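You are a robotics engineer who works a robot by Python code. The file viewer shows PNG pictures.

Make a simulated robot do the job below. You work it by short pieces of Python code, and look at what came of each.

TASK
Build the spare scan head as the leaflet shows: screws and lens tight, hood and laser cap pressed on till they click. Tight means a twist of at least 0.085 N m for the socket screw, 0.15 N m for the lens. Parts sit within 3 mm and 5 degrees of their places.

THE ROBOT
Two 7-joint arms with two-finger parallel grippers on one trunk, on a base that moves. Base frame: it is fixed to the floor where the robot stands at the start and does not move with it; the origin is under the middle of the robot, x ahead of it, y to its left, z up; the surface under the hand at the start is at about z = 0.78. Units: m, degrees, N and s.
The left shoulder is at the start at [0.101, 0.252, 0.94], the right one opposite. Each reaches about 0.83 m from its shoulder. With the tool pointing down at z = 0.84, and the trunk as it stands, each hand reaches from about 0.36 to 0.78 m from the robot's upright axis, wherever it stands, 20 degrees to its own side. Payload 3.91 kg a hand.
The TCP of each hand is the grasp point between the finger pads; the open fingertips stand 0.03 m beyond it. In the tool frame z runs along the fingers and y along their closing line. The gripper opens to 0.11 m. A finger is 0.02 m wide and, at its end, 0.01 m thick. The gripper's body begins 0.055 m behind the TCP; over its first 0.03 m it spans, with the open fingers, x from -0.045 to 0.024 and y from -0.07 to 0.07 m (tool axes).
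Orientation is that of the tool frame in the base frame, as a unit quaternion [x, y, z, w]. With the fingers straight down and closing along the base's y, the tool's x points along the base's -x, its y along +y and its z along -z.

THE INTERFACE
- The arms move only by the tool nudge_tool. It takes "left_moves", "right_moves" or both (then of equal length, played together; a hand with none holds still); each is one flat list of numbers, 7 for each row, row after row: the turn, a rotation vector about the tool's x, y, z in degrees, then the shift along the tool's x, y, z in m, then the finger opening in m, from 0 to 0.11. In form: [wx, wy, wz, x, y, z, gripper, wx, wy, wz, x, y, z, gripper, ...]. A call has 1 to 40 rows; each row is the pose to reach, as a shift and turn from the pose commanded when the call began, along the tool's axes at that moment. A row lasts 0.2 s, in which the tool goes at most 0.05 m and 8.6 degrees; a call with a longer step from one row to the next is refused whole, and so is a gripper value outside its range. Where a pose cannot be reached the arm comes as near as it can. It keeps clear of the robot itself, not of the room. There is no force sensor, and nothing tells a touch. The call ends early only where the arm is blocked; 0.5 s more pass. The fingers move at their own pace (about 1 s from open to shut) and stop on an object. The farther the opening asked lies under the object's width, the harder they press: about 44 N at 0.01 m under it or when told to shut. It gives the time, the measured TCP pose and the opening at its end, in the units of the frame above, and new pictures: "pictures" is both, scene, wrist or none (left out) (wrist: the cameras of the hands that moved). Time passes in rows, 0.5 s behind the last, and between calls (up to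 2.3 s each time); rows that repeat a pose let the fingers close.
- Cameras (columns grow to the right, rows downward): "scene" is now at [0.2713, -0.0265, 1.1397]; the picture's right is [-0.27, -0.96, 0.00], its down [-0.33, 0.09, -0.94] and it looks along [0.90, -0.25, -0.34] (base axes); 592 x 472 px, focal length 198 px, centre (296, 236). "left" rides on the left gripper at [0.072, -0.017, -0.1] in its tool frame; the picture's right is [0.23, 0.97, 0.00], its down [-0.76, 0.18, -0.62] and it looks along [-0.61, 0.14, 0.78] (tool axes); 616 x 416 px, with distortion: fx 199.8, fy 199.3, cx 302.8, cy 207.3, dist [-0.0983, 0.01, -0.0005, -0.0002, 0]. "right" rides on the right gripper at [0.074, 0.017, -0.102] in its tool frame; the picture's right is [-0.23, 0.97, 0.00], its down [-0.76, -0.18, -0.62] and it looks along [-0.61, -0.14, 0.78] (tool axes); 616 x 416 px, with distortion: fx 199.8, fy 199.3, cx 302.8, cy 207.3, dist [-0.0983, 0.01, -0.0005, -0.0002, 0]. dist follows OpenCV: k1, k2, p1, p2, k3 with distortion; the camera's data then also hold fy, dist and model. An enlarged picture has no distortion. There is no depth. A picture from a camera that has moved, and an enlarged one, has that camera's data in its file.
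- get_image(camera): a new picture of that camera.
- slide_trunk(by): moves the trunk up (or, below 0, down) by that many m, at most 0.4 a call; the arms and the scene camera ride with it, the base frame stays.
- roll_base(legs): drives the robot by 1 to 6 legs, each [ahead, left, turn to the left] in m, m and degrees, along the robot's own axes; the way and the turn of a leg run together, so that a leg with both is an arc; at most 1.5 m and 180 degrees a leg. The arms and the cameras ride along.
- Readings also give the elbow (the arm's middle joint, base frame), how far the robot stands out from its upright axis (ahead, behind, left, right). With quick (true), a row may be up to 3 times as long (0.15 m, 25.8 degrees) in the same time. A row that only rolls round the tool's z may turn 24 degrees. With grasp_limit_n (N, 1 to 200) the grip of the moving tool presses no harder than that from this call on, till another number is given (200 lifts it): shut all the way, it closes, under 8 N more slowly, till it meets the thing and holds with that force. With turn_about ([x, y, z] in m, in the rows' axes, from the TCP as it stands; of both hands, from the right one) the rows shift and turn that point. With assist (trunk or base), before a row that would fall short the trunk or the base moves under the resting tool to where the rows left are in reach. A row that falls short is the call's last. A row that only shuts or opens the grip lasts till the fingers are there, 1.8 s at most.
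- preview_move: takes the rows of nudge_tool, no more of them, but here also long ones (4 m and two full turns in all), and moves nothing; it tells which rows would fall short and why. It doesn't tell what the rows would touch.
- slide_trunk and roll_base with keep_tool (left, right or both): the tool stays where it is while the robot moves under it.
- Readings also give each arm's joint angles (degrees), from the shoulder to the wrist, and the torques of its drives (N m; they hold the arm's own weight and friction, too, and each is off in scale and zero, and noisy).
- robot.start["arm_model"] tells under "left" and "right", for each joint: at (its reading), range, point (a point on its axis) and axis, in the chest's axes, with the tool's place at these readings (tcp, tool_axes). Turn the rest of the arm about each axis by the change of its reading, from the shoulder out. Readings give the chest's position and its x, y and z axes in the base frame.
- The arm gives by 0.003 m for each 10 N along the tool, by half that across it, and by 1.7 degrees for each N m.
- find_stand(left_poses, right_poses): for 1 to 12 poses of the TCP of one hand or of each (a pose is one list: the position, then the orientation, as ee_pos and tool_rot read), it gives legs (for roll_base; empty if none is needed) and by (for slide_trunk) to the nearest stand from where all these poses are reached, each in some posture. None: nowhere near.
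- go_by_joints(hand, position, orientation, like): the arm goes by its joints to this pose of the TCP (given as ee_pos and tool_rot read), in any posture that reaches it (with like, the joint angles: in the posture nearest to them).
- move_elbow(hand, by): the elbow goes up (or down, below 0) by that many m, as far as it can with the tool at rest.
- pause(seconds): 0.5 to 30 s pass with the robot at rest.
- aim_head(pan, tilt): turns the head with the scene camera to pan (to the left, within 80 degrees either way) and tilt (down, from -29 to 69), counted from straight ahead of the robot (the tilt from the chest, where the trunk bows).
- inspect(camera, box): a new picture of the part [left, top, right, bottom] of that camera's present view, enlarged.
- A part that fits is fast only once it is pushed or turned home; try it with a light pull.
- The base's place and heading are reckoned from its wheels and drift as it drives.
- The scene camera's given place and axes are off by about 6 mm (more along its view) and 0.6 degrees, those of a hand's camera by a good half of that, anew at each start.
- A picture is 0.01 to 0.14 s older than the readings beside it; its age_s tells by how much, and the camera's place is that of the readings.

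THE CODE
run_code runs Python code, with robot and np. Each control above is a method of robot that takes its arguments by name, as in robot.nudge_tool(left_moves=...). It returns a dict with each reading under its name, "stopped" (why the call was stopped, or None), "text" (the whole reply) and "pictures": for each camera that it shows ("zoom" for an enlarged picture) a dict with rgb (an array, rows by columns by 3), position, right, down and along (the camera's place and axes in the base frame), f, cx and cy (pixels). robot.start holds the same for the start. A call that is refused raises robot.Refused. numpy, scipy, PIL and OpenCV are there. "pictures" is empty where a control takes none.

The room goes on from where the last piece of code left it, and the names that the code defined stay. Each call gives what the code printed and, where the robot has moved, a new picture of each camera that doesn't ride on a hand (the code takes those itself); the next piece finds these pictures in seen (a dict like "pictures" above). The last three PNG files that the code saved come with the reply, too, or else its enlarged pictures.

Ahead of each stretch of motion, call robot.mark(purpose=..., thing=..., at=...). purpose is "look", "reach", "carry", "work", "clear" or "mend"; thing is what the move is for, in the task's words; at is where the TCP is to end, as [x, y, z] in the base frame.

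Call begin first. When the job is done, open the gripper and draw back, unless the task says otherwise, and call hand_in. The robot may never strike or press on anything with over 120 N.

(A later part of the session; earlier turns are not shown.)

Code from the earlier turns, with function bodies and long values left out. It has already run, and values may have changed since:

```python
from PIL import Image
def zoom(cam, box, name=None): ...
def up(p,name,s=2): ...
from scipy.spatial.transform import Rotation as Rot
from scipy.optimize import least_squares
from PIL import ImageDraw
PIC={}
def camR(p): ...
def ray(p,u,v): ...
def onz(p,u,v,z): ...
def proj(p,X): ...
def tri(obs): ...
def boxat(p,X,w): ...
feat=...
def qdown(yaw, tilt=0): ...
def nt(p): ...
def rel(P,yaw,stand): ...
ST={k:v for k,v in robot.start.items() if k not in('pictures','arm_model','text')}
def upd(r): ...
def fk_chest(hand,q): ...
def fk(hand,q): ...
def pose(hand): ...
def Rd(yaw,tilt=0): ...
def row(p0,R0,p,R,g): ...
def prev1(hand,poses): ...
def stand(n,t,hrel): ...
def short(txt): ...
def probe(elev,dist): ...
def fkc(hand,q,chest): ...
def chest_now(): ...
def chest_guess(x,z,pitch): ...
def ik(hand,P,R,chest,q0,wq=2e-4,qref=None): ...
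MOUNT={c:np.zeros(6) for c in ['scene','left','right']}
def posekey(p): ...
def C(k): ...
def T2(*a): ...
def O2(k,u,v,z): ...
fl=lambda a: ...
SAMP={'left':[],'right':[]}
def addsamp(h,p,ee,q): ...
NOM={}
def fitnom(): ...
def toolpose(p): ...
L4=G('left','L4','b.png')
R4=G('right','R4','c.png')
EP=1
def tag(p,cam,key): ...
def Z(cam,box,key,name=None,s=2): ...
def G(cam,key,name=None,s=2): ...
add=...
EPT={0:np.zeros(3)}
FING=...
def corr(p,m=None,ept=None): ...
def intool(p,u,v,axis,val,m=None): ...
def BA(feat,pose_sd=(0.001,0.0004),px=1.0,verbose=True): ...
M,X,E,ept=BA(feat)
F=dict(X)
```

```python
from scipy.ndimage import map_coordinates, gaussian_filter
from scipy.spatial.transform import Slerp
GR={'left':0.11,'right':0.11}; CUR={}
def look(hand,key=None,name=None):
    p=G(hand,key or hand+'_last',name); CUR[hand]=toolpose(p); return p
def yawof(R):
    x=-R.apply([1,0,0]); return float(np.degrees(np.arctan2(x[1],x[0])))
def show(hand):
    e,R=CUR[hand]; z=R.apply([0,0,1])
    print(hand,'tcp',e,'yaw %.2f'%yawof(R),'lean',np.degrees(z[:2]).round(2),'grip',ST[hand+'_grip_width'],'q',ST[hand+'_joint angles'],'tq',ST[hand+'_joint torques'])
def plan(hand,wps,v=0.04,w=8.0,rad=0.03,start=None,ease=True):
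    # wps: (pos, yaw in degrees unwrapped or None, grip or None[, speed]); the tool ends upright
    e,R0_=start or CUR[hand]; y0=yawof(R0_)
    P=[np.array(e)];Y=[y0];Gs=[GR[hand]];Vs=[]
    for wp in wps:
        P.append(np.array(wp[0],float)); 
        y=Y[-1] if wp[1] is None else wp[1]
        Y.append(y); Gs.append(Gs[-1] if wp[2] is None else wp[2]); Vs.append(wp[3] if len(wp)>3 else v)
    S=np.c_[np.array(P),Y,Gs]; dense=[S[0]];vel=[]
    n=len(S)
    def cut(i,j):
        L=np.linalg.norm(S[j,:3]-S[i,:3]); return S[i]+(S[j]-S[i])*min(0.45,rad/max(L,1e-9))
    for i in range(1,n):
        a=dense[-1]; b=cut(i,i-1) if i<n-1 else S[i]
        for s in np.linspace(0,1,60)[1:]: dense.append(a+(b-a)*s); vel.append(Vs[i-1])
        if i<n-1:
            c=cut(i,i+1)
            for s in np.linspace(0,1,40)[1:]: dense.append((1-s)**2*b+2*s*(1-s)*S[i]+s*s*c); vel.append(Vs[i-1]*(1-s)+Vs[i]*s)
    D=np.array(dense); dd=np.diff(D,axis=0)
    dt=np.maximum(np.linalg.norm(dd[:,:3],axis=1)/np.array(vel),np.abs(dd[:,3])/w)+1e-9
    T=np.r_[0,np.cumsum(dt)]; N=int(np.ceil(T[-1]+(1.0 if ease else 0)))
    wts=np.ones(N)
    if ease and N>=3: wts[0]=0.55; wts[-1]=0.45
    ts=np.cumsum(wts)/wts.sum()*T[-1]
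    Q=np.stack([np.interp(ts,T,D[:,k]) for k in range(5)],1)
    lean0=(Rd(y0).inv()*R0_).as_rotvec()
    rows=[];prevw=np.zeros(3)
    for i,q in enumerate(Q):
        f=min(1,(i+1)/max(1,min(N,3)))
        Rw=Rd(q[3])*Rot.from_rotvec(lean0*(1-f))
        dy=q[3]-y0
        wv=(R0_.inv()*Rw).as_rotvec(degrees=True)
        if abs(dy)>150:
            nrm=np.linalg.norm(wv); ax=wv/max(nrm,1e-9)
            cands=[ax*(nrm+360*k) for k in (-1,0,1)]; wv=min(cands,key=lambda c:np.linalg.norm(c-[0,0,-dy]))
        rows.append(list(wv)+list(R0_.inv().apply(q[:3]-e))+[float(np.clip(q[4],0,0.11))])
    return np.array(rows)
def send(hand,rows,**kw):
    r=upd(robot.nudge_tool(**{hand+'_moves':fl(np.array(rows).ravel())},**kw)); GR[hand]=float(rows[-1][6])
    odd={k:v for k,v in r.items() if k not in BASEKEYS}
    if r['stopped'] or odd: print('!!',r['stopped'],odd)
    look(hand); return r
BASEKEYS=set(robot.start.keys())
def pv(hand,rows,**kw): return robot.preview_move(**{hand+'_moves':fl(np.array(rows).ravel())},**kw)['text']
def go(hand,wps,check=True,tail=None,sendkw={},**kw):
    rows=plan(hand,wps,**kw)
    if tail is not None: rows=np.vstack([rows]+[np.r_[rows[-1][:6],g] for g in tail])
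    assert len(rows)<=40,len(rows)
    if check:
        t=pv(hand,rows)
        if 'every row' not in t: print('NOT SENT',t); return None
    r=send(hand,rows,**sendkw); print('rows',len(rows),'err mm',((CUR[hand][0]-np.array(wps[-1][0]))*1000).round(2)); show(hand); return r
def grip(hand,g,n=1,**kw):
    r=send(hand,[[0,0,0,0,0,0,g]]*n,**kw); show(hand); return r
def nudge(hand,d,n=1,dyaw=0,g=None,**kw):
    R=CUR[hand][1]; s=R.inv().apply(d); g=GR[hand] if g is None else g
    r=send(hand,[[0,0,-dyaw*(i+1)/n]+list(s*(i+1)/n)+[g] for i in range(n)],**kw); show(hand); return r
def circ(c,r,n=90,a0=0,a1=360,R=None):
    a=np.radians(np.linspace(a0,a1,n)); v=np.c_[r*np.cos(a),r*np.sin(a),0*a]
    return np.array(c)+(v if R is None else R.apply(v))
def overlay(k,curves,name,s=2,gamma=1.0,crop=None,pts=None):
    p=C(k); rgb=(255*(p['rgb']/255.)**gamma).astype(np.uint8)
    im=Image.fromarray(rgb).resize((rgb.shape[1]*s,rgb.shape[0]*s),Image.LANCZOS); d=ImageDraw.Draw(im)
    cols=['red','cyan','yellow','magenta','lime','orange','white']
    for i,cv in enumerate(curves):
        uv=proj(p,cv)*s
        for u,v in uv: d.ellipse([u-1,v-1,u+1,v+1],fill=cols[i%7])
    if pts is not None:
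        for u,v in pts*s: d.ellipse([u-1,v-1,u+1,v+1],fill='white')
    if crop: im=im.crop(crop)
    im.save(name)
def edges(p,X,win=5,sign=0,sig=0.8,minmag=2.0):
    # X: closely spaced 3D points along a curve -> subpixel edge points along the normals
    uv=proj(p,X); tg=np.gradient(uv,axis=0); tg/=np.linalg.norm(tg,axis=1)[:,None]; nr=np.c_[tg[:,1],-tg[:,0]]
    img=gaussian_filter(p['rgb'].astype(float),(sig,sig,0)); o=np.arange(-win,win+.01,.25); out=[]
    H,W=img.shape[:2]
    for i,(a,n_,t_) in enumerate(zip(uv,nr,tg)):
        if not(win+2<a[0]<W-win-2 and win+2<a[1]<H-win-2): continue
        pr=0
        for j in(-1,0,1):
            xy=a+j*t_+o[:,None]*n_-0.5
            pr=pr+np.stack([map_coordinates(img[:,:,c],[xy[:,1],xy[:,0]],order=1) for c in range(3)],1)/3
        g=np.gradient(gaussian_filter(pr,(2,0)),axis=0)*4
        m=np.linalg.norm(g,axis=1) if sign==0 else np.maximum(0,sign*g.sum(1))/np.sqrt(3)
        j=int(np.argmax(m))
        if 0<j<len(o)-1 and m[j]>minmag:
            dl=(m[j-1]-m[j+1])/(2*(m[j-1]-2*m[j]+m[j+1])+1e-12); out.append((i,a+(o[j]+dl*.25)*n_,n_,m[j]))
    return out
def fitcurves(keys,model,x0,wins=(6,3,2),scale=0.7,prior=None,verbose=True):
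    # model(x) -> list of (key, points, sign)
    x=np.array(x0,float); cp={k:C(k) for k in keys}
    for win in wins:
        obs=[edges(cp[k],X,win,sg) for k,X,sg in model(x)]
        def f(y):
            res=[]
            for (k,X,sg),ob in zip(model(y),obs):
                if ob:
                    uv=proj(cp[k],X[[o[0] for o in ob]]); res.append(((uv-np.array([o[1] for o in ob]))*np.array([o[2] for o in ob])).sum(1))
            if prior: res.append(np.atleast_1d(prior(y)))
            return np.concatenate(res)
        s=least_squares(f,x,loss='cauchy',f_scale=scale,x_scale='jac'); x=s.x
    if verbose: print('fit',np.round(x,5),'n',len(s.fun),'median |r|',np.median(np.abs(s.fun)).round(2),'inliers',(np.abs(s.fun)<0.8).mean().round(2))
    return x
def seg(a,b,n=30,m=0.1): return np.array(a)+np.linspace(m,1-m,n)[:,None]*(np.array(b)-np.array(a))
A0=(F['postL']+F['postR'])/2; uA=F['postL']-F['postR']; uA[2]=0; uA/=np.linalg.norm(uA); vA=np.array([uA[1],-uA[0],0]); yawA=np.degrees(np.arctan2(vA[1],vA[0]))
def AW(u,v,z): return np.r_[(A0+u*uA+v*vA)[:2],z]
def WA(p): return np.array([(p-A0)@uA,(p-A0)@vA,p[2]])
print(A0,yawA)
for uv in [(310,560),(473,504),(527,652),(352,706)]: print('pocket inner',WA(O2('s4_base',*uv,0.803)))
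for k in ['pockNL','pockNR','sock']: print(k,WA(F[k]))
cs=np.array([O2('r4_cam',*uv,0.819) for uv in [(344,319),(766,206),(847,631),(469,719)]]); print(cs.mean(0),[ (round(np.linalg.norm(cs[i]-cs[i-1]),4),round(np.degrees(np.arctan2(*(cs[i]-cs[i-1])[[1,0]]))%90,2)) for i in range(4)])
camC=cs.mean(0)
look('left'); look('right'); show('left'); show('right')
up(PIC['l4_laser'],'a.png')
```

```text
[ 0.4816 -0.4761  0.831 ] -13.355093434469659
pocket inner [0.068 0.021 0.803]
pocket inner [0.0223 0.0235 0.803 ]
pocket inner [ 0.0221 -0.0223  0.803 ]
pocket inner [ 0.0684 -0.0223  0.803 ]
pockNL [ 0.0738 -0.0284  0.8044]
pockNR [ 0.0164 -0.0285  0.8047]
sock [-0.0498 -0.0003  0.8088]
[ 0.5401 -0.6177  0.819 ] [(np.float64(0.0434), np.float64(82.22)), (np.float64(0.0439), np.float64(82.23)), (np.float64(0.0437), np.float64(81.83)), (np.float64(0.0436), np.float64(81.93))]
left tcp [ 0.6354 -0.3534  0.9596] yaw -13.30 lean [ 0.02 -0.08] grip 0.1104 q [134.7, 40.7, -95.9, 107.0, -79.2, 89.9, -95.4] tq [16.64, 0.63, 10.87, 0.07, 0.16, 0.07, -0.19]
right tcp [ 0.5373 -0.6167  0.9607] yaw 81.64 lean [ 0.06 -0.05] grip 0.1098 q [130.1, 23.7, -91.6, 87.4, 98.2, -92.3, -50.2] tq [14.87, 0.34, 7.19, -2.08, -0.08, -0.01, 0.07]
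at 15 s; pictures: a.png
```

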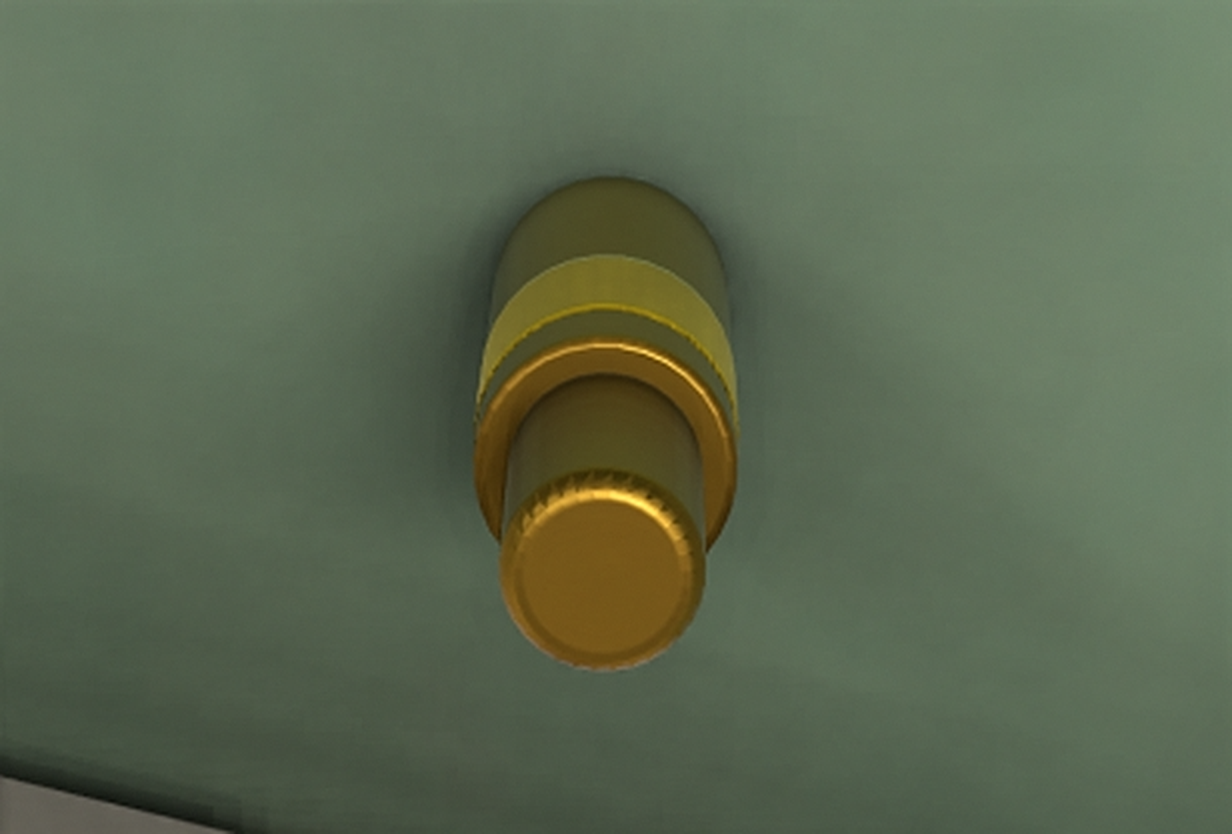

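```python
def m_laser(x):
    cx,cy,zt_,zs,r1,r2=x
    return [('l4_laser',circ([cx,cy,zt_-0.001],r1,60,-100,80),0),('l4_laser',circ([cx,cy,0.7805],r2,50,100,240),0),('l4_laser',circ([cx,cy,zs],r2,20,-110,-70),0),('l4_laser',circ([cx,cy,zs],r2,20,60,100),0)]
print(O2('l4_laser',602,576,0.8388))
x=fitcurves(['l4_laser'],m_laser,[0.6371,-0.3558,0.8388,0.818,0.006,0.008],prior=lambda y:[(y[2]-0.8388)/0.0002,(y[3]-0.818)/0.0005])
overlay('l4_laser',[c[1] for c in m_laser(x)],'a.png')
lasC=np.array([x[0],x[1],0.833])
def both(rl,rr):
    n=max(len(rl),len(rr)); pad=lambda r:np.vstack([r]+[r[-1]]*(n-len(r)))
    return pad(rl),pad(rr)
def pv2(rl,rr):
    rl,rr=both(rl,rr); return robot.preview_move(left_moves=fl(rl.ravel()),right_moves=fl(rr.ravel()))['text']
def send2(rl,rr,**kw):
    rl,rr=both(rl,rr)
    r=upd(robot.nudge_tool(left_moves=fl(rl.ravel()),right_moves=fl(rr.ravel()),**kw)); GR['left']=float(rl[-1][6]); GR['right']=float(rr[-1][6])
    odd={k:v for k,v in r.items() if k not in BASEKEYS}
    if r['stopped'] or odd: print('!!',r['stopped'],odd)
    look('left');look('right');show('left');show('right'); return r
rl=plan('left',[(lasC+[0,0,0.06],-13.4,0.045,0.025),(lasC,None,0.04,0.02)])
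rr=plan('right',[([camC[0],camC[1],0.89],82.05,0.07,0.025),([camC[0],camC[1],0.83],None,0.066,0.02)])
print(rl.round(4),rr.round(4)); print(pv2(rl,rr))
```

```text
[ 0.637  -0.3559  0.8388]
fit [ 0.6371 -0.3558  0.8388  0.8181  0.0068  0.0076] n 91 median |r| 0.14 inliers 0.9
[[-0.0237  0.0139  0.019  -0.0004 -0.0004  0.013   0.0973]
 [-0.0475  0.0278  0.0536 -0.0012 -0.001   0.0365  0.0743]
 [-0.0713  0.0417  0.0809 -0.0018 -0.0015  0.0591  0.0558]
 [-0.0712  0.0417  0.0949 -0.0021 -0.0018  0.08    0.0455]
 [-0.0712  0.0417  0.0976 -0.0021 -0.0018  0.0992  0.0423]
 [-0.0712  0.0417  0.0976 -0.0021 -0.0018  0.1181  0.0407]
 [-0.0712  0.0417  0.0976 -0.0021 -0.0018  0.1266  0.04  ]] [[-0.0237 -0.0134 -0.0765  0.0001 -0.0005  0.0133  0.1025]
 [-0.0473 -0.0269 -0.2155  0.0003 -0.0015  0.0376  0.0887]
 [-0.0711 -0.0402 -0.3315  0.0004 -0.0023  0.0611  0.0771]
 [-0.071  -0.0403 -0.3922  0.0005 -0.0027  0.0826  0.0703]
 [-0.071  -0.0403 -0.4051  0.0005 -0.0028  0.1025  0.0679]
 [-0.071  -0.0403 -0.4051  0.0005 -0.0028  0.1219  0.0666]
 [-0.071  -0.0403 -0.4051  0.0005 -0.0027  0.1307  0.066 ]]
every row is in reach
at 15 s; pictures: scene, a.png
```

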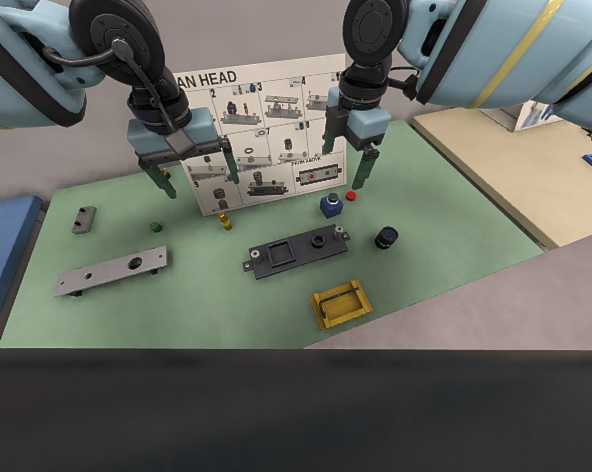

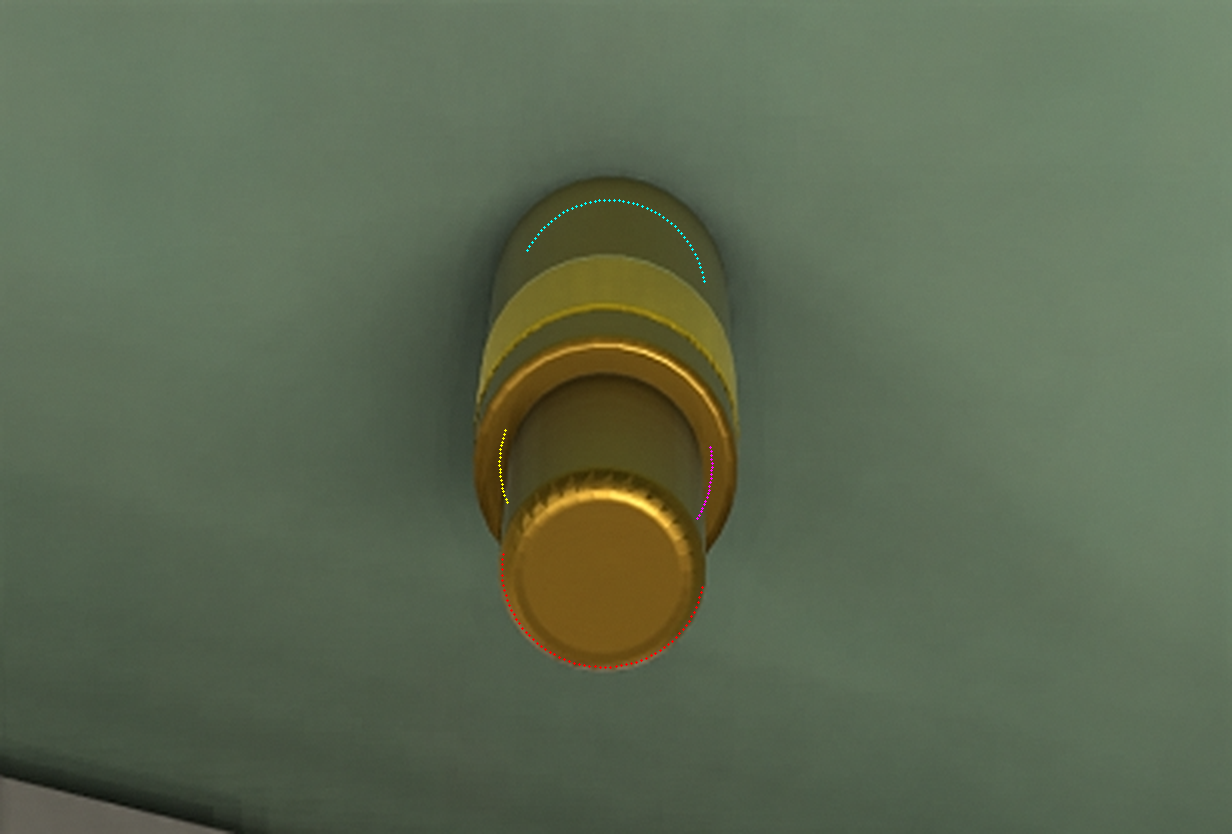

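```python
robot.mark(purpose='reach', thing='camera block and laser', at=[float(camC[0]),float(camC[1]),0.83])
r=send2(rl,rr)
print(lasC,camC)
Z('left',[215,115,385,240],'l5_laser','a.png'); Z('right',[215,105,395,240],'r5_cam','b.png')
```

```text
!! None {"left joints allow a turn about the tool's z of": [70.0, -260.0], "right joints allow a turn about the tool's z of": [220.0, -120.0]}
left tcp [ 0.638  -0.3551  0.833 ] yaw -13.33 lean [-0.08  0.26] grip 0.0399 q [122.2, 39.6, -102.4, 106.3, -92.1, 78.8, -94.4] tq [17.79, 1.83, 10.52, 1.41, 0.22, 0.25, -0.22]
right tcp [ 0.5403 -0.6199  0.8303] yaw 81.91 lean [-0.13 -0.13] grip 0.0654 q [118.6, 23.0, -97.9, 86.3, 88.5, -81.3, -50.6] tq [14.9, 0.93, 7.54, -1.08, 0.01, 0.12, 0.05]
[ 0.6371 -0.3558  0.833 ] [ 0.5401 -0.6177  0.819 ]
at 17 s; pictures: scene, a.png, b.png
```

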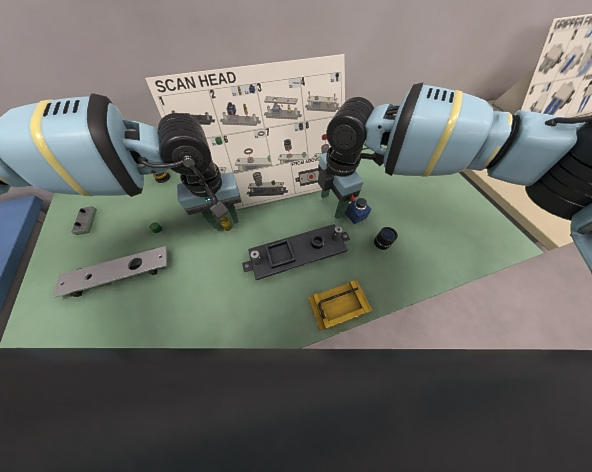

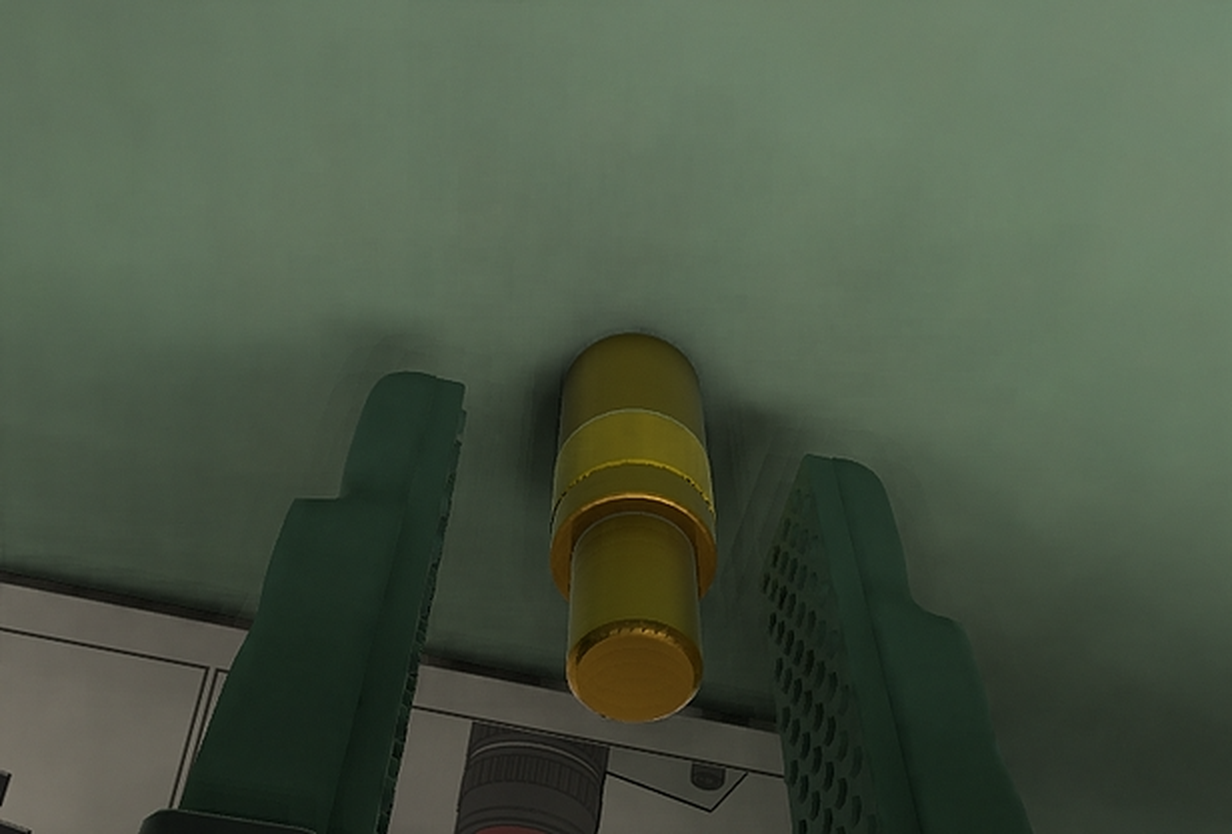

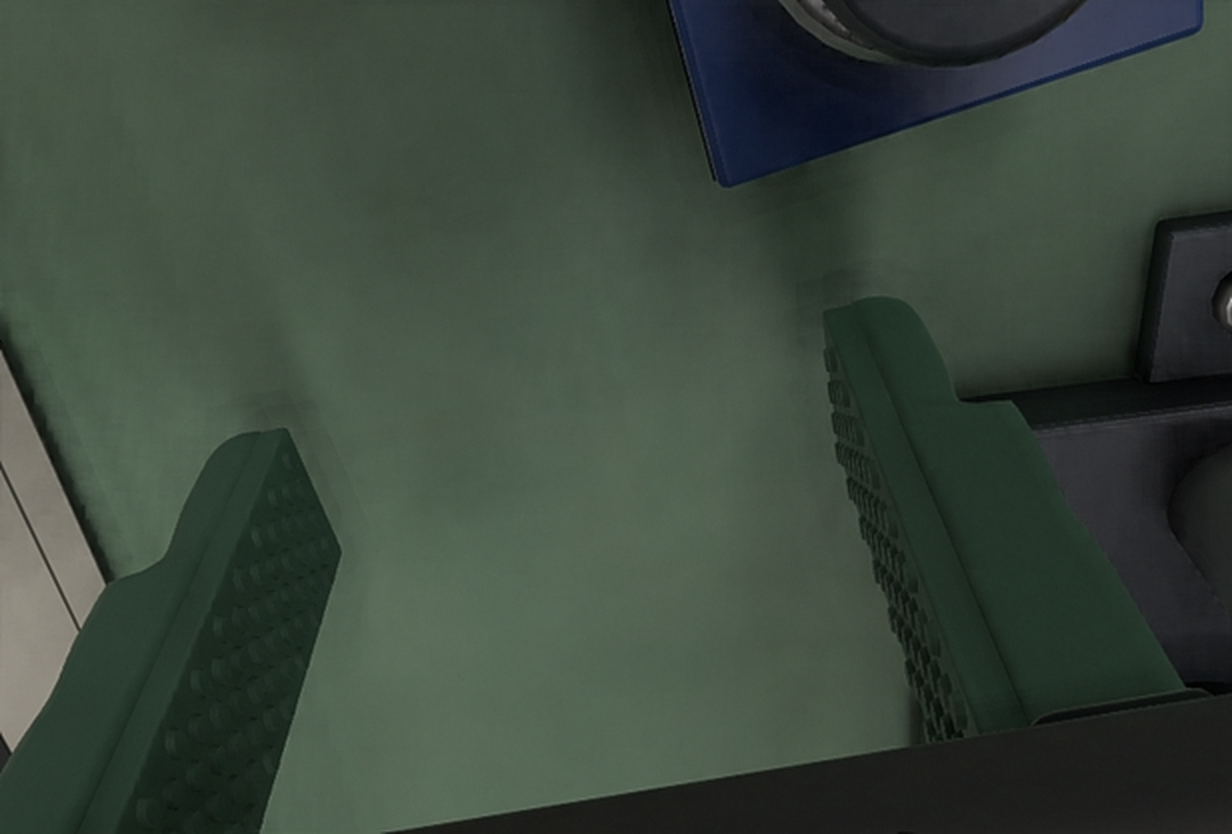

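```python
G('right','R5','a.png'); Z('scene',[300,165,410,260],'s5_cam','b.png'); Z('right',[270,0,470,160],'r5b_cam','c.png')
print(r['text'])
```

```text
clock: 17.0
left_ee_pos: [0.638, -0.3566, 0.8334]
left_tool_rot: [0.116, 0.993, 0.003, -0.001]
left_grip_width: 0.0399
left_joint angles: [122.2, 39.6, -102.4, 106.3, -92.1, 78.8, -94.4]
left_joint torques: [17.79, 1.83, 10.52, 1.41, 0.22, 0.25, -0.22]
left_elbow: [0.6573, -0.0567, 1.0863]
right_ee_pos: [0.54, -0.6206, 0.8303]
right_tool_rot: [-0.656, 0.754, 0.0, -0.002]
right_grip_width: 0.0654
right_joint angles: [118.6, 23.0, -97.9, 86.3, 88.5, -81.3, -50.6]
right_joint torques: [14.9, 0.93, 7.54, -1.08, 0.01, 0.12, 0.05]
right_elbow: [0.2703, -0.7544, 1.0668]
left joints allow a turn about the tool's z of: [70.0, -260.0]
right joints allow a turn about the tool's z of: [220.0, -120.0]
trunk travel left (down, up): [-0.347, 0.167]
robot x, y, heading: [0.125, -0.244, -32.2]
stands out: [0.614, 0.306, 0.512, 0.424]
chest position: [0.1721, -0.2724, 1.0938]
chest axes: [[0.7269, -0.4573, -0.5123], [0.5325, 0.8464, 0.0], [0.4336, -0.2728, 0.8588]]
head pan, tilt: [-0.1, 60.1]
at 17 s; pictures: a.png, b.png, c.png
```

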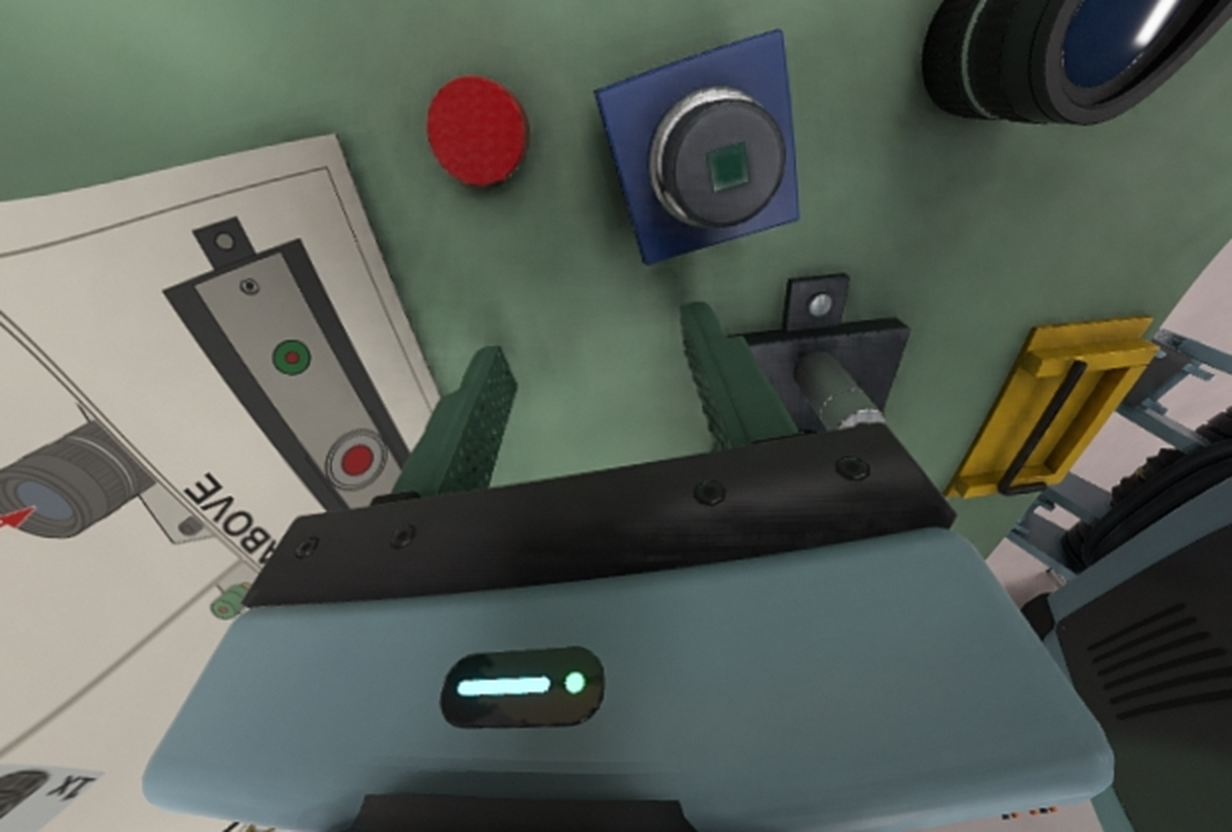

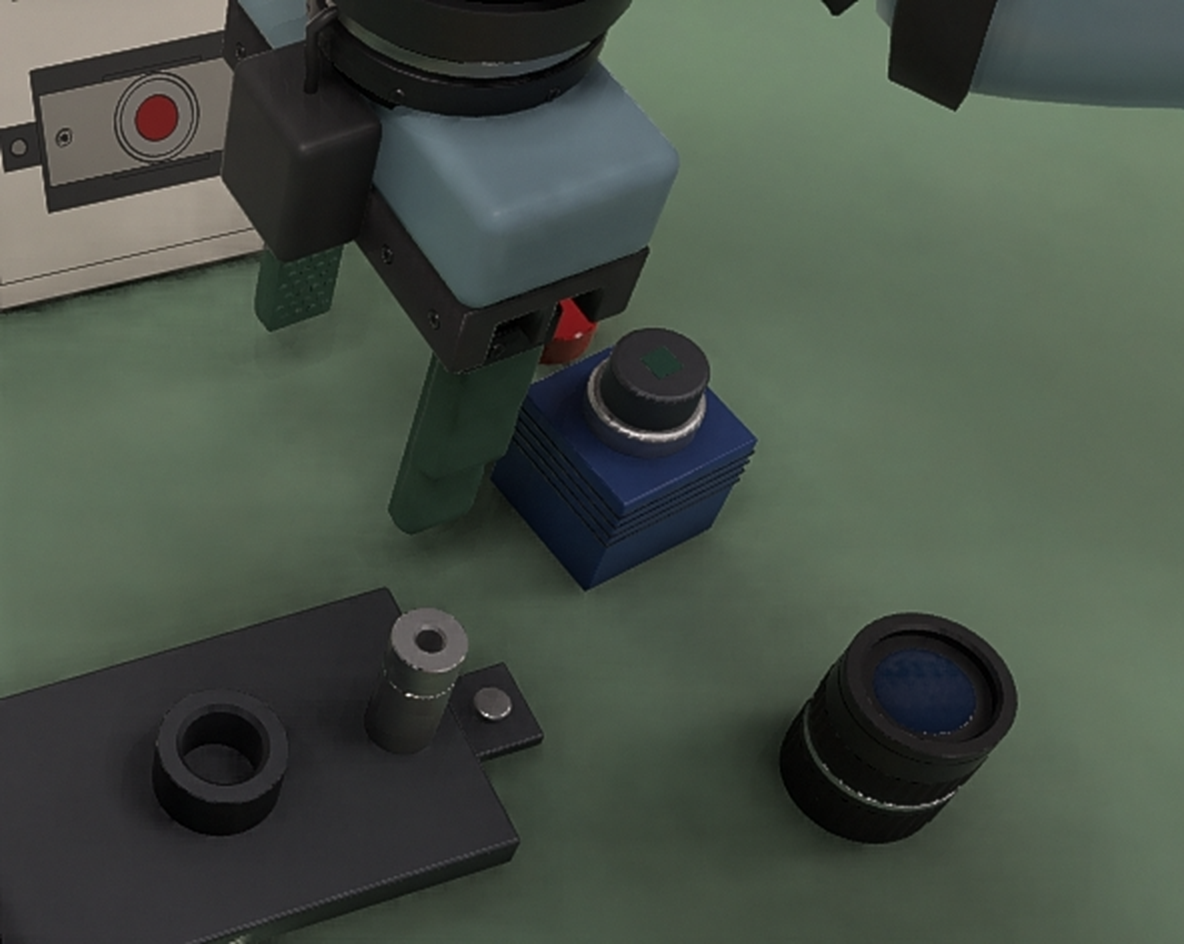

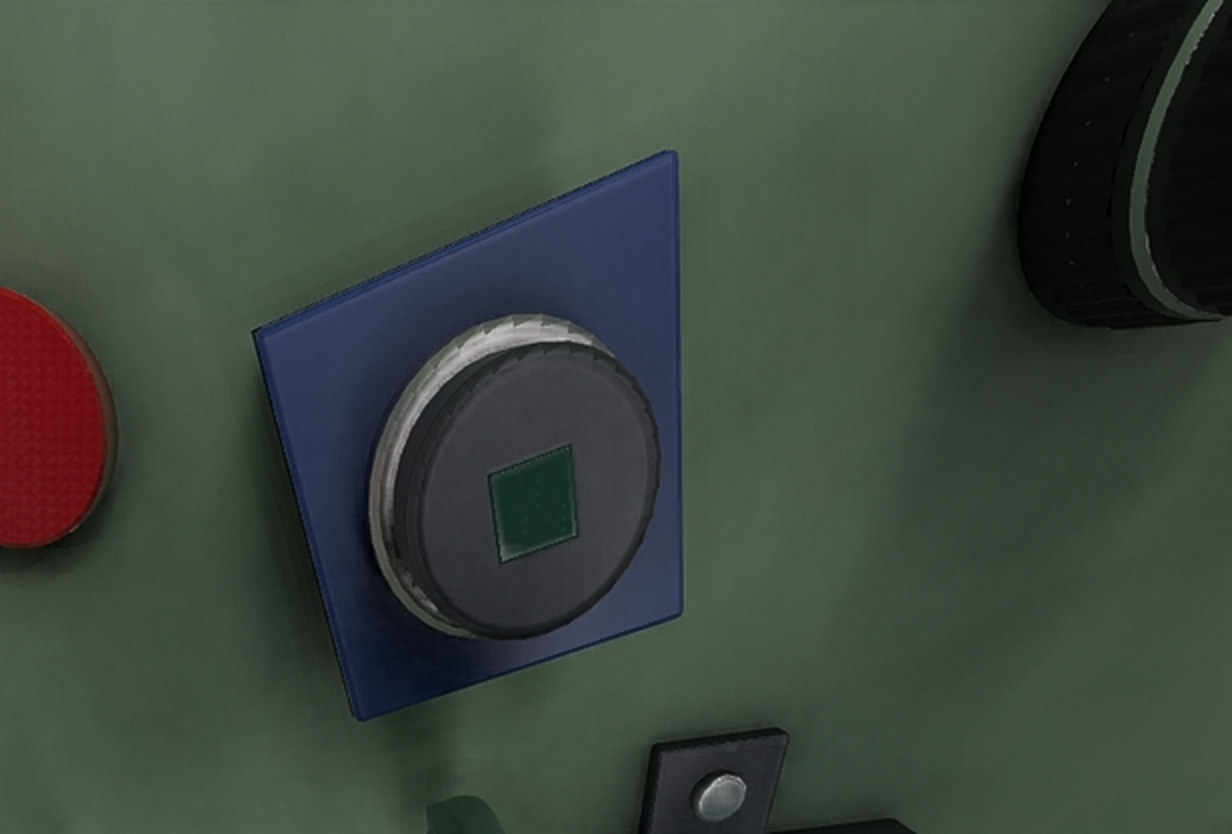

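```python
BASEKEYS|={"left joints allow a turn about the tool's z of","right joints allow a turn about the tool's z of"}
cs=np.array([O2('r5b_cam',*uv,0.819) for uv in [(256,332),(679,150),(683,615),(360,722)]]); print(cs.mean(0),nt(cs.mean(0)),[ (round(np.linalg.norm(cs[i]-cs[i-1]),4),round(np.degrees(np.arctan2(*(cs[i]-cs[i-1])[[1,0]]))%90,2)) for i in range(4)])
print(T2(('r5b_cam',534,504),('s5_cam',661,362)))
print('red',O2('R5',474,130,0.790),F['red'],'laser',O2('l5_laser',634,675,0.8388),F['lasertop'])
print('bolt',O2('r5b_cam',719,795,0.7866),F['boltR'])
```

```text
[ 0.4893 -0.6696  0.819 ] [ 0.6321 -0.5369] [(np.float64(0.0435), np.float64(87.45)), (np.float64(0.0436), np.float64(86.77)), (np.float64(0.0432), np.float64(86.93)), (np.float64(0.0432), np.float64(87.1))]
(array([ 0.4896, -0.6697,  0.8396]), [0.0002, 0.0002])
red [ 0.5477 -0.6987  0.79  ] [ 0.5475 -0.6977  0.7901] laser [ 0.6374 -0.3539  0.8388] [ 0.6371 -0.3558  0.8388]
bolt [ 0.4526 -0.6003  0.7866] [ 0.4525 -0.5997  0.7866]
at 17 s; pictures: none, as the robot has not moved
```

```python
camC=cs.mean(0)
for i in range(3):
    rr_=robot.get_image(camera='left'); p=rr_['pictures']['left']; print(p['position'],p['right'],p['along'],p['age_s'],rr_.keys() if i==0 else '')
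print(PIC['l5_laser']['position'],PIC['l5_laser']['right'],PIC['l5_laser']['along'])
for h in ['left','right']:
    for e,R,c,Rc in SAMP[h]:
        Rt=Rot.from_matrix(Rc.T)*NOM[h][1].inv(); et=c-Rt.apply(NOM[h][0]); print(h,e,((e-et)*1000).round(1),np.degrees((R*Rt.inv()).as_rotvec()).round(2))
def m_laser2(k):
    def m(x):
        cx,cy,zt_,zb,r1,r2=x
        return [(k,circ([cx,cy,zt_-0.001],r1,60,-100,80),0),(k,circ([cx,cy,zb],r2,50,100,240),0)]
    return m
x=fitcurves(['l4_laser'],m_laser2('l4_laser'),[0.6371,-0.3558,0.8388,0.7805,0.0068,0.0094],prior=lambda y:[(y[2]-0.8388)/0.0002,(y[3]-0.7805)/0.0005])
x=fitcurves(['l5_laser'],m_laser2('l5_laser'),[0.6374,-0.3539,0.8388,0.7805,0.0068,0.0094],prior=lambda y:[(y[2]-0.8388)/0.0002,(y[3]-0.7805)/0.0005])
overlay('l5_laser',[c[1] for c in m_laser2('l5_laser')(x)],'a.png')
e,R=CUR['left']; print(R.inv().apply(np.r_[x[:2],0.81]-e))
```

```text
[ 0.5644 -0.3558  0.9327] [0.0043 1.     0.0036] [ 0.6222  0.0001 -0.7828] 0.049 dict_keys(['stopped', 'text', 'taken', 'pictures'])
[ 0.5644 -0.3558  0.9327] [0.0043 1.     0.0036] [ 0.6222  0.0001 -0.7828] 0.049 
[ 0.5644 -0.3558  0.9327] [0.0043 1.     0.0036] [ 0.6222  0.0001 -0.7828] 0.049 
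[ 0.5644 -0.3558  0.9327] [0.0043 1.     0.0036] [ 0.6222  0.0001 -0.7828]
left [ 0.4326 -0.0112  1.1198] [ 1.2 -0.6 -1. ] [-0.01  0.11  0.12]
left [ 0.4315 -0.0107  1.2699] [ 0.2 -0.6  0.4] [ 0.01  0.   -0.09]
left [0.4909 0.1779 0.9609] [-1.3 -0.8 -0.3] [ 0.04 -0.01 -0.01]
left [ 0.6359 -0.3519  0.9604] [0.5 1.5 0.8] [-0.05 -0.08 -0.02]
left [ 0.6359 -0.3519  0.9604] [0.5 1.5 0.8] [-0.05 -0.08 -0.02]
left [ 0.638  -0.3566  0.8334] [ 0.  -1.5  0.4] [ 0.09 -0.    0.01]
right [ 0.3436 -0.4186  1.1101] [-1.   2.5  0.5] [-0.01 -0.03 -0.09]
right [ 0.3443 -0.4217  1.2592] [ 0.6 -1.3 -0.3] [-0.04  0.1   0.07]
right [ 0.5499 -0.098   0.9604] [ 1.4 -0.1 -0.3] [ 0.03 -0.01 -0.06]
right [ 0.5374 -0.6157  0.9607] [0.1 1.  0. ] [0.05 0.06 0.08]
right [ 0.5374 -0.6157  0.9607] [0.1 1.  0. ] [0.05 0.06 0.08]
right [ 0.54   -0.6206  0.8303] [-0.3 -0.7  0. ] [-0.02  0.05  0.14]
right [ 0.54   -0.6206  0.8303] [-0.3 -0.7  0. ] [-0.02  0.05  0.14]
fit [ 0.6369 -0.3558  0.8388  0.7815  0.007   0.0096] n 112 median |r| 0.19 inliers 0.95
fit [ 0.6376 -0.3537  0.8388  0.7804  0.0071  0.0096] n 112 median |r| 0.12 inliers 0.87
[0.0006 0.0012 0.023 ]
at 17 s; pictures: a.png
```

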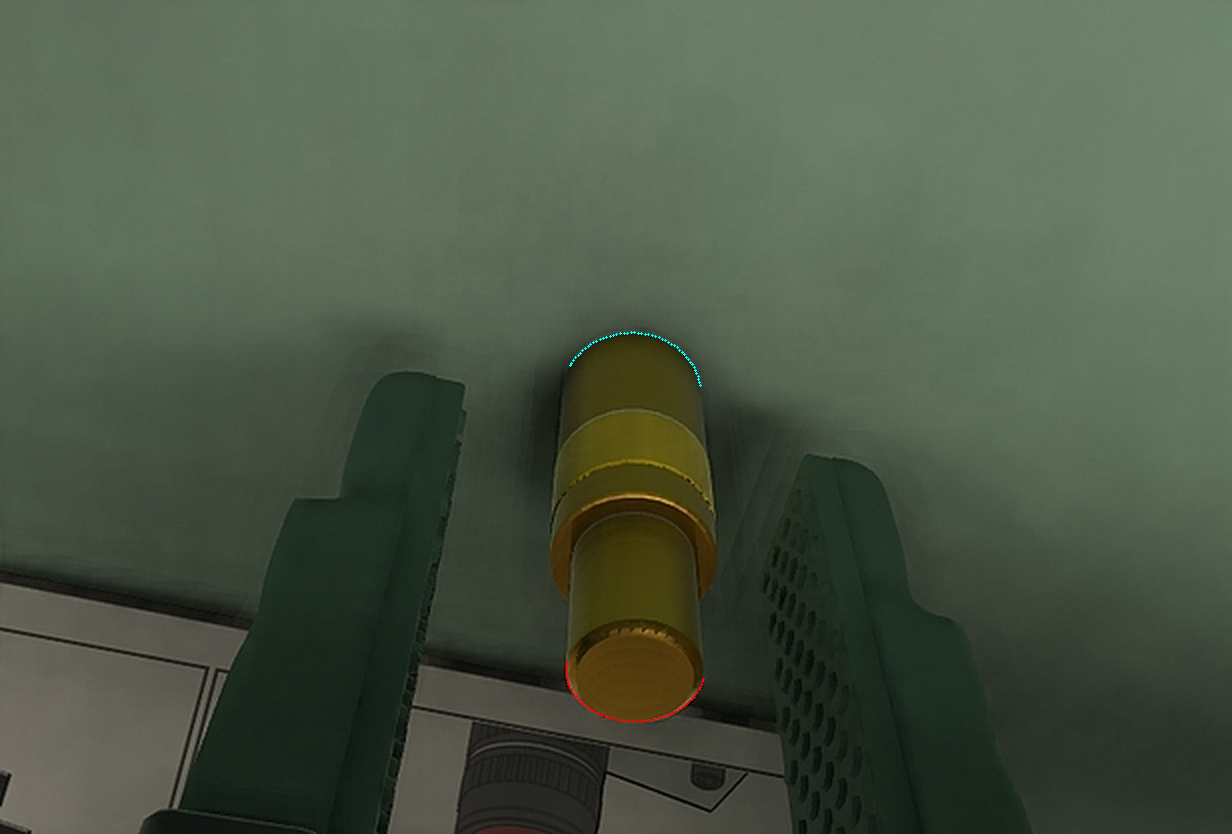

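```python
for k,u,v in [('l5_laser',465,384),('l5_laser',806,455),('l5_laser',761,558),('r5_cam',824,312),('r5_cam',288,428),('r5_cam',342,552)]:
    print(k,intool(PIC[k],u,v,2,0.03))
CMDR={'left':Rd(-13.36),'right':Rd(81.98)}; NR={'left':4,'right':4}
def measured(hand,p):
    e1,R1=toolpose(p); e2,R2=pose(hand)
    return (e1+e2)/2,Rot.concatenate([R1,R2]).mean()
def setpose(p,hand):
    e,R=CUR[hand]; t,Rn=NOM[hand]; p['raw']=(p['position'],p['right'],p['down'],p['along'])
    p['position']=e+R.apply(t); p['right'],p['down'],p['along']=(R*Rn).as_matrix().T
def look(hand,key=None,name=None):
    p=robot.get_image(camera=hand)['pictures'][hand]; tag(p,hand,key or hand+'_last')
    addsamp(hand,p,ST[hand+'_ee_pos'],ST[hand+'_tool_rot']); CUR[hand]=measured(hand,p); setpose(p,hand)
    if name: up(p,name)
    return p
def Z(cam,box,key,name=None,s=2):
    p=zoom(cam,box); tag(p,cam,key)
    if cam!='scene': setpose(p,cam)
    if name: up(p,name,s)
    return p
def G(cam,key,name=None,s=2):
    p=robot.get_image(camera=cam)['pictures'][cam]; tag(p,cam,key)
    if cam!='scene': setpose(p,cam)
    if name: up(p,name,s)
    return p
def ZA(cam,X,w,key,name=None,s=2):
    p=G(cam,'_tmp'); return Z(cam,boxat(corr(p),X,w),key,name,s)
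def after(hand,rows,free):
    GR[hand]=float(rows[-1][6]); CMDR[hand]=CMDR[hand]*Rot.from_rotvec(rows[-1][:3],degrees=True); look(hand)
    if free and np.linalg.norm(rows[-1][3:6])>0.02:
        NR[hand]=min(NR[hand]+1,12); CMDR[hand]=CMDR[hand]*Rot.from_rotvec((CMDR[hand].inv()*CUR[hand][1]).as_rotvec()/NR[hand])
def chk(r):
    odd={k:v for k,v in r.items() if k not in BASEKEYS}
    if r['stopped'] or odd: print('!!',r['stopped'],odd)
def send(hand,rows,free=True,**kw):
    r=upd(robot.nudge_tool(**{hand+'_moves':fl(np.array(rows).ravel())},**kw)); chk(r); after(hand,rows,free); return r
def send2(rl,rr,free=True,**kw):
    rl,rr=both(np.array(rl,float),np.array(rr,float))
    r=upd(robot.nudge_tool(left_moves=fl(rl.ravel()),right_moves=fl(rr.ravel()),**kw)); chk(r)
    after('left',rl,free); after('right',rr,free); show('left');show('right'); return r
_plan=plan
def plan(hand,wps,**kw):
    kw.setdefault('start',(CUR[hand][0],CMDR[hand])); return _plan(hand,wps,**kw)
def nudge(hand,d,n=1,dyaw=0,g=None,**kw):
    s=CMDR[hand].inv().apply(d); g=GR[hand] if g is None else g
    r=send(hand,[[0,0,-dyaw*(i+1)/n]+list(s*(i+1)/n)+[g] for i in range(n)],**kw); show(hand); return r
look('left');look('right')
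e=CUR['right'][0]
rr=plan('right',[(e+[0,0,0.055],82.5,0.07,0.025),([camC[0],camC[1],0.885],87.06,0.07,0.025),([camC[0],camC[1],0.83],None,0.066,0.018)],rad=0.015)
s=np.array([0.0006,0.0012,0])
rl=np.array([[0,0,0,*s,0.034]])
print(pv2(rl,rr),len(rr))
robot.mark(purpose='mend', thing='camera block', at=[float(camC[0]),float(camC[1]),0.83])
r=send2(rl,rr)
Z('left',[215,115,385,240],'l6_laser','a.png'); Z('right',[215,105,395,240],'r6_cam','b.png')
```

```text
l5_laser [ 0.01   -0.0211  0.03  ]
l5_laser [0.0097 0.0207 0.03  ]
l5_laser [-0.0064  0.0198  0.03  ]
r5_cam [0.0098 0.0336 0.03  ]
r5_cam [ 0.0098 -0.0336  0.03  ]
r5_cam [-0.0094 -0.0338  0.03  ]
every row is in reach 9
left tcp [ 0.6374 -0.3545  0.8341] yaw -13.33 lean [-0.09  0.32] grip 0.0339 q [122.3, 39.9, -102.4, 106.6, -92.1, 78.9, -94.4] tq [17.3, 1.01, 10.81, 1.3, 0.24, 0.22, -0.2]
right tcp [ 0.49   -0.6688  0.8296] yaw 87.09 lean [-0.06  0.22] grip 0.066 q [118.0, 34.7, -97.1, 95.4, 87.0, -81.5, -58.2] tq [13.51, 0.7, 7.27, -0.92, -0.07, 0.29, 0.03]
at 19 s; pictures: scene, a.png, b.png
```

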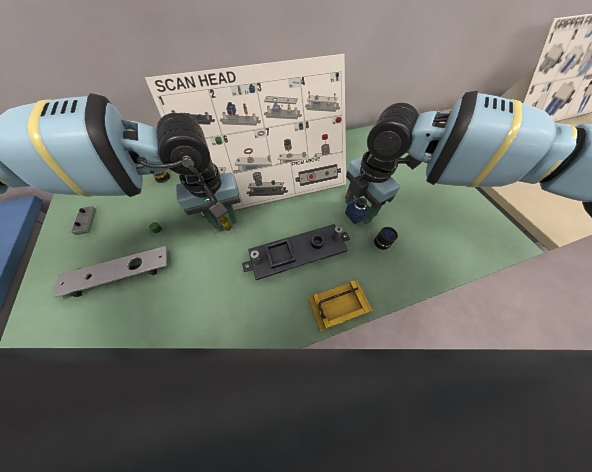

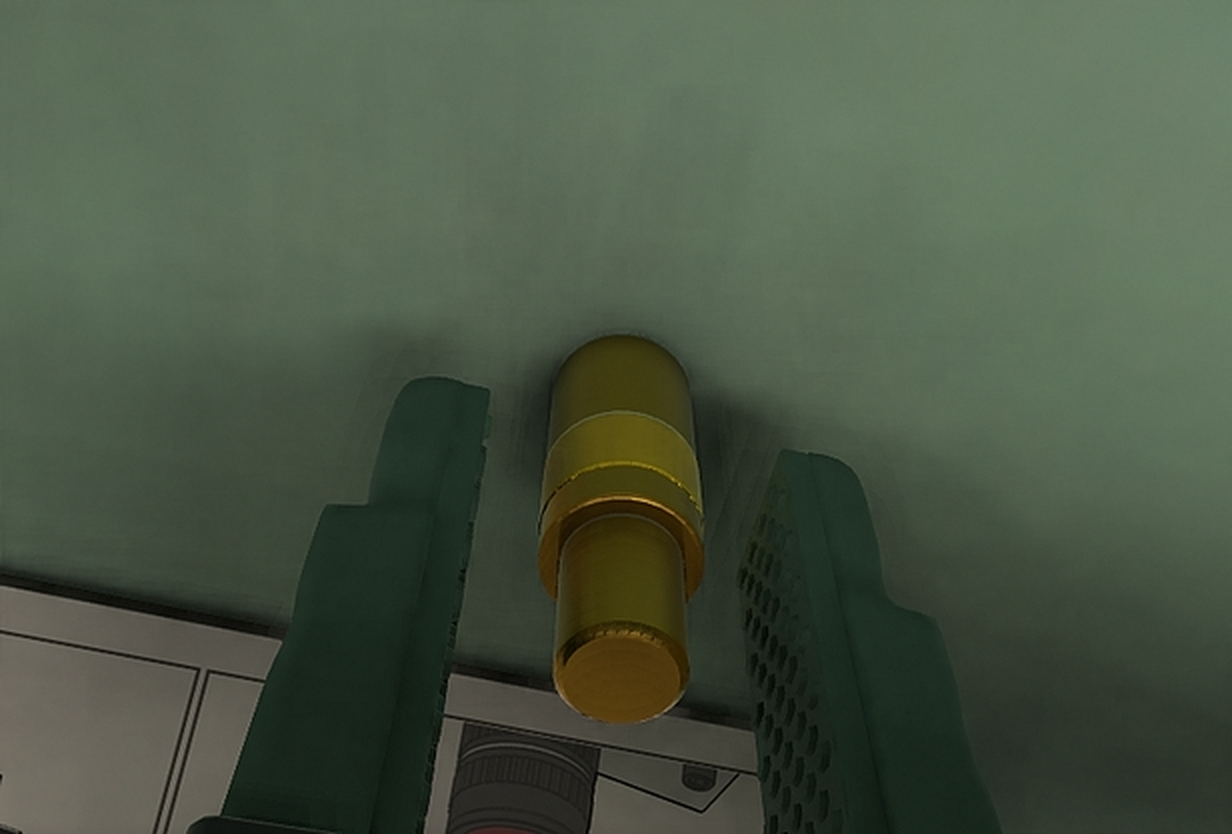

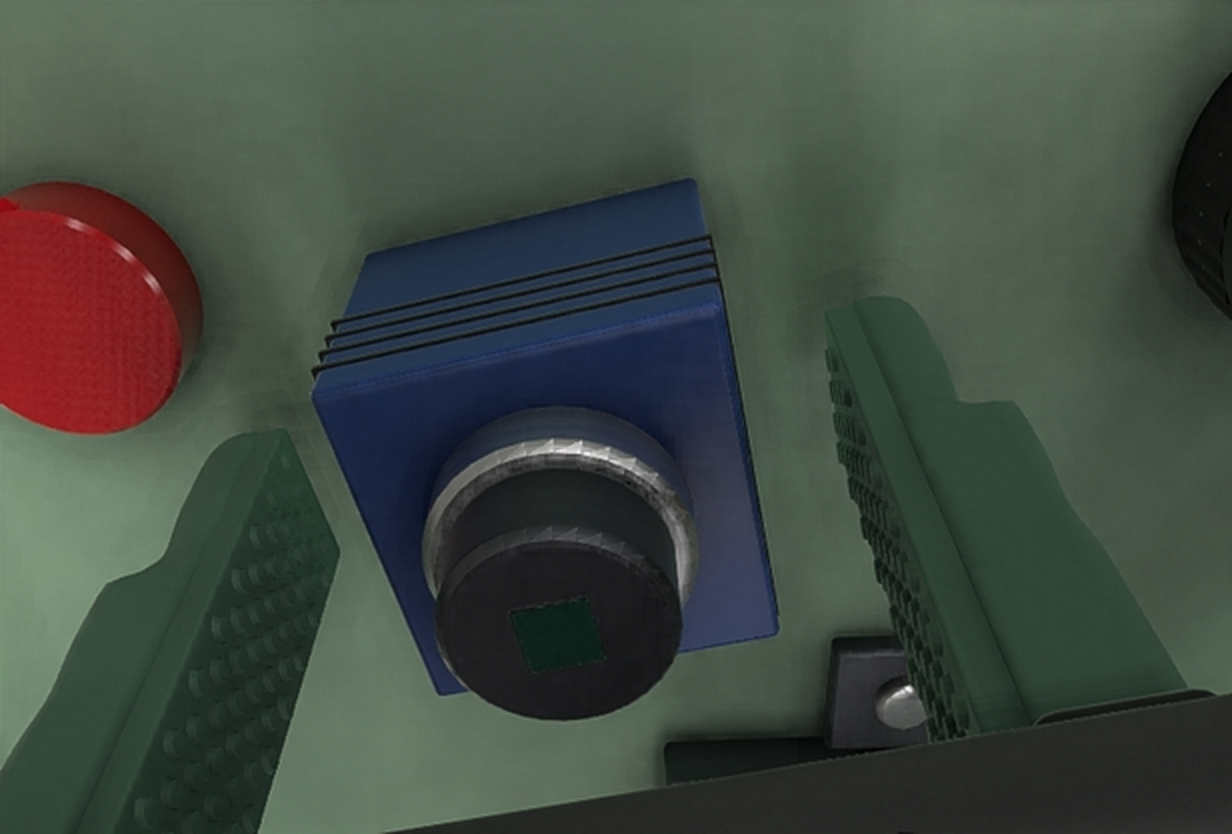

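```python
robot.mark(purpose='reach', thing='camera block and laser', at=fl(CUR['right'][0]))
r=send2([[0,0,0,0,0,0,0.0]],[[0,0,0,0,0,0,0.0]],grasp_limit_n=22)
Z('left',[215,115,385,240],'l7_laser','a.png'); Z('right',[215,105,395,240],'r7_cam','b.png')
```

```text
left tcp [ 0.6374 -0.3546  0.8341] yaw -13.33 lean [-0.09  0.31] grip 0.0181 q [122.3, 39.9, -102.4, 106.6, -92.1, 78.9, -94.4] tq [17.54, 1.62, 10.81, 1.32, 0.21, 0.2, -0.15]
right tcp [ 0.49   -0.6687  0.8293] yaw 87.09 lean [-0.06  0.22] grip 0.0437 q [118.0, 34.7, -97.1, 95.4, 86.9, -81.5, -58.2] tq [13.61, 0.39, 7.49, -1.24, 0.0, 0.14, 0.07]
at 21 s; pictures: scene, a.png, b.png
```

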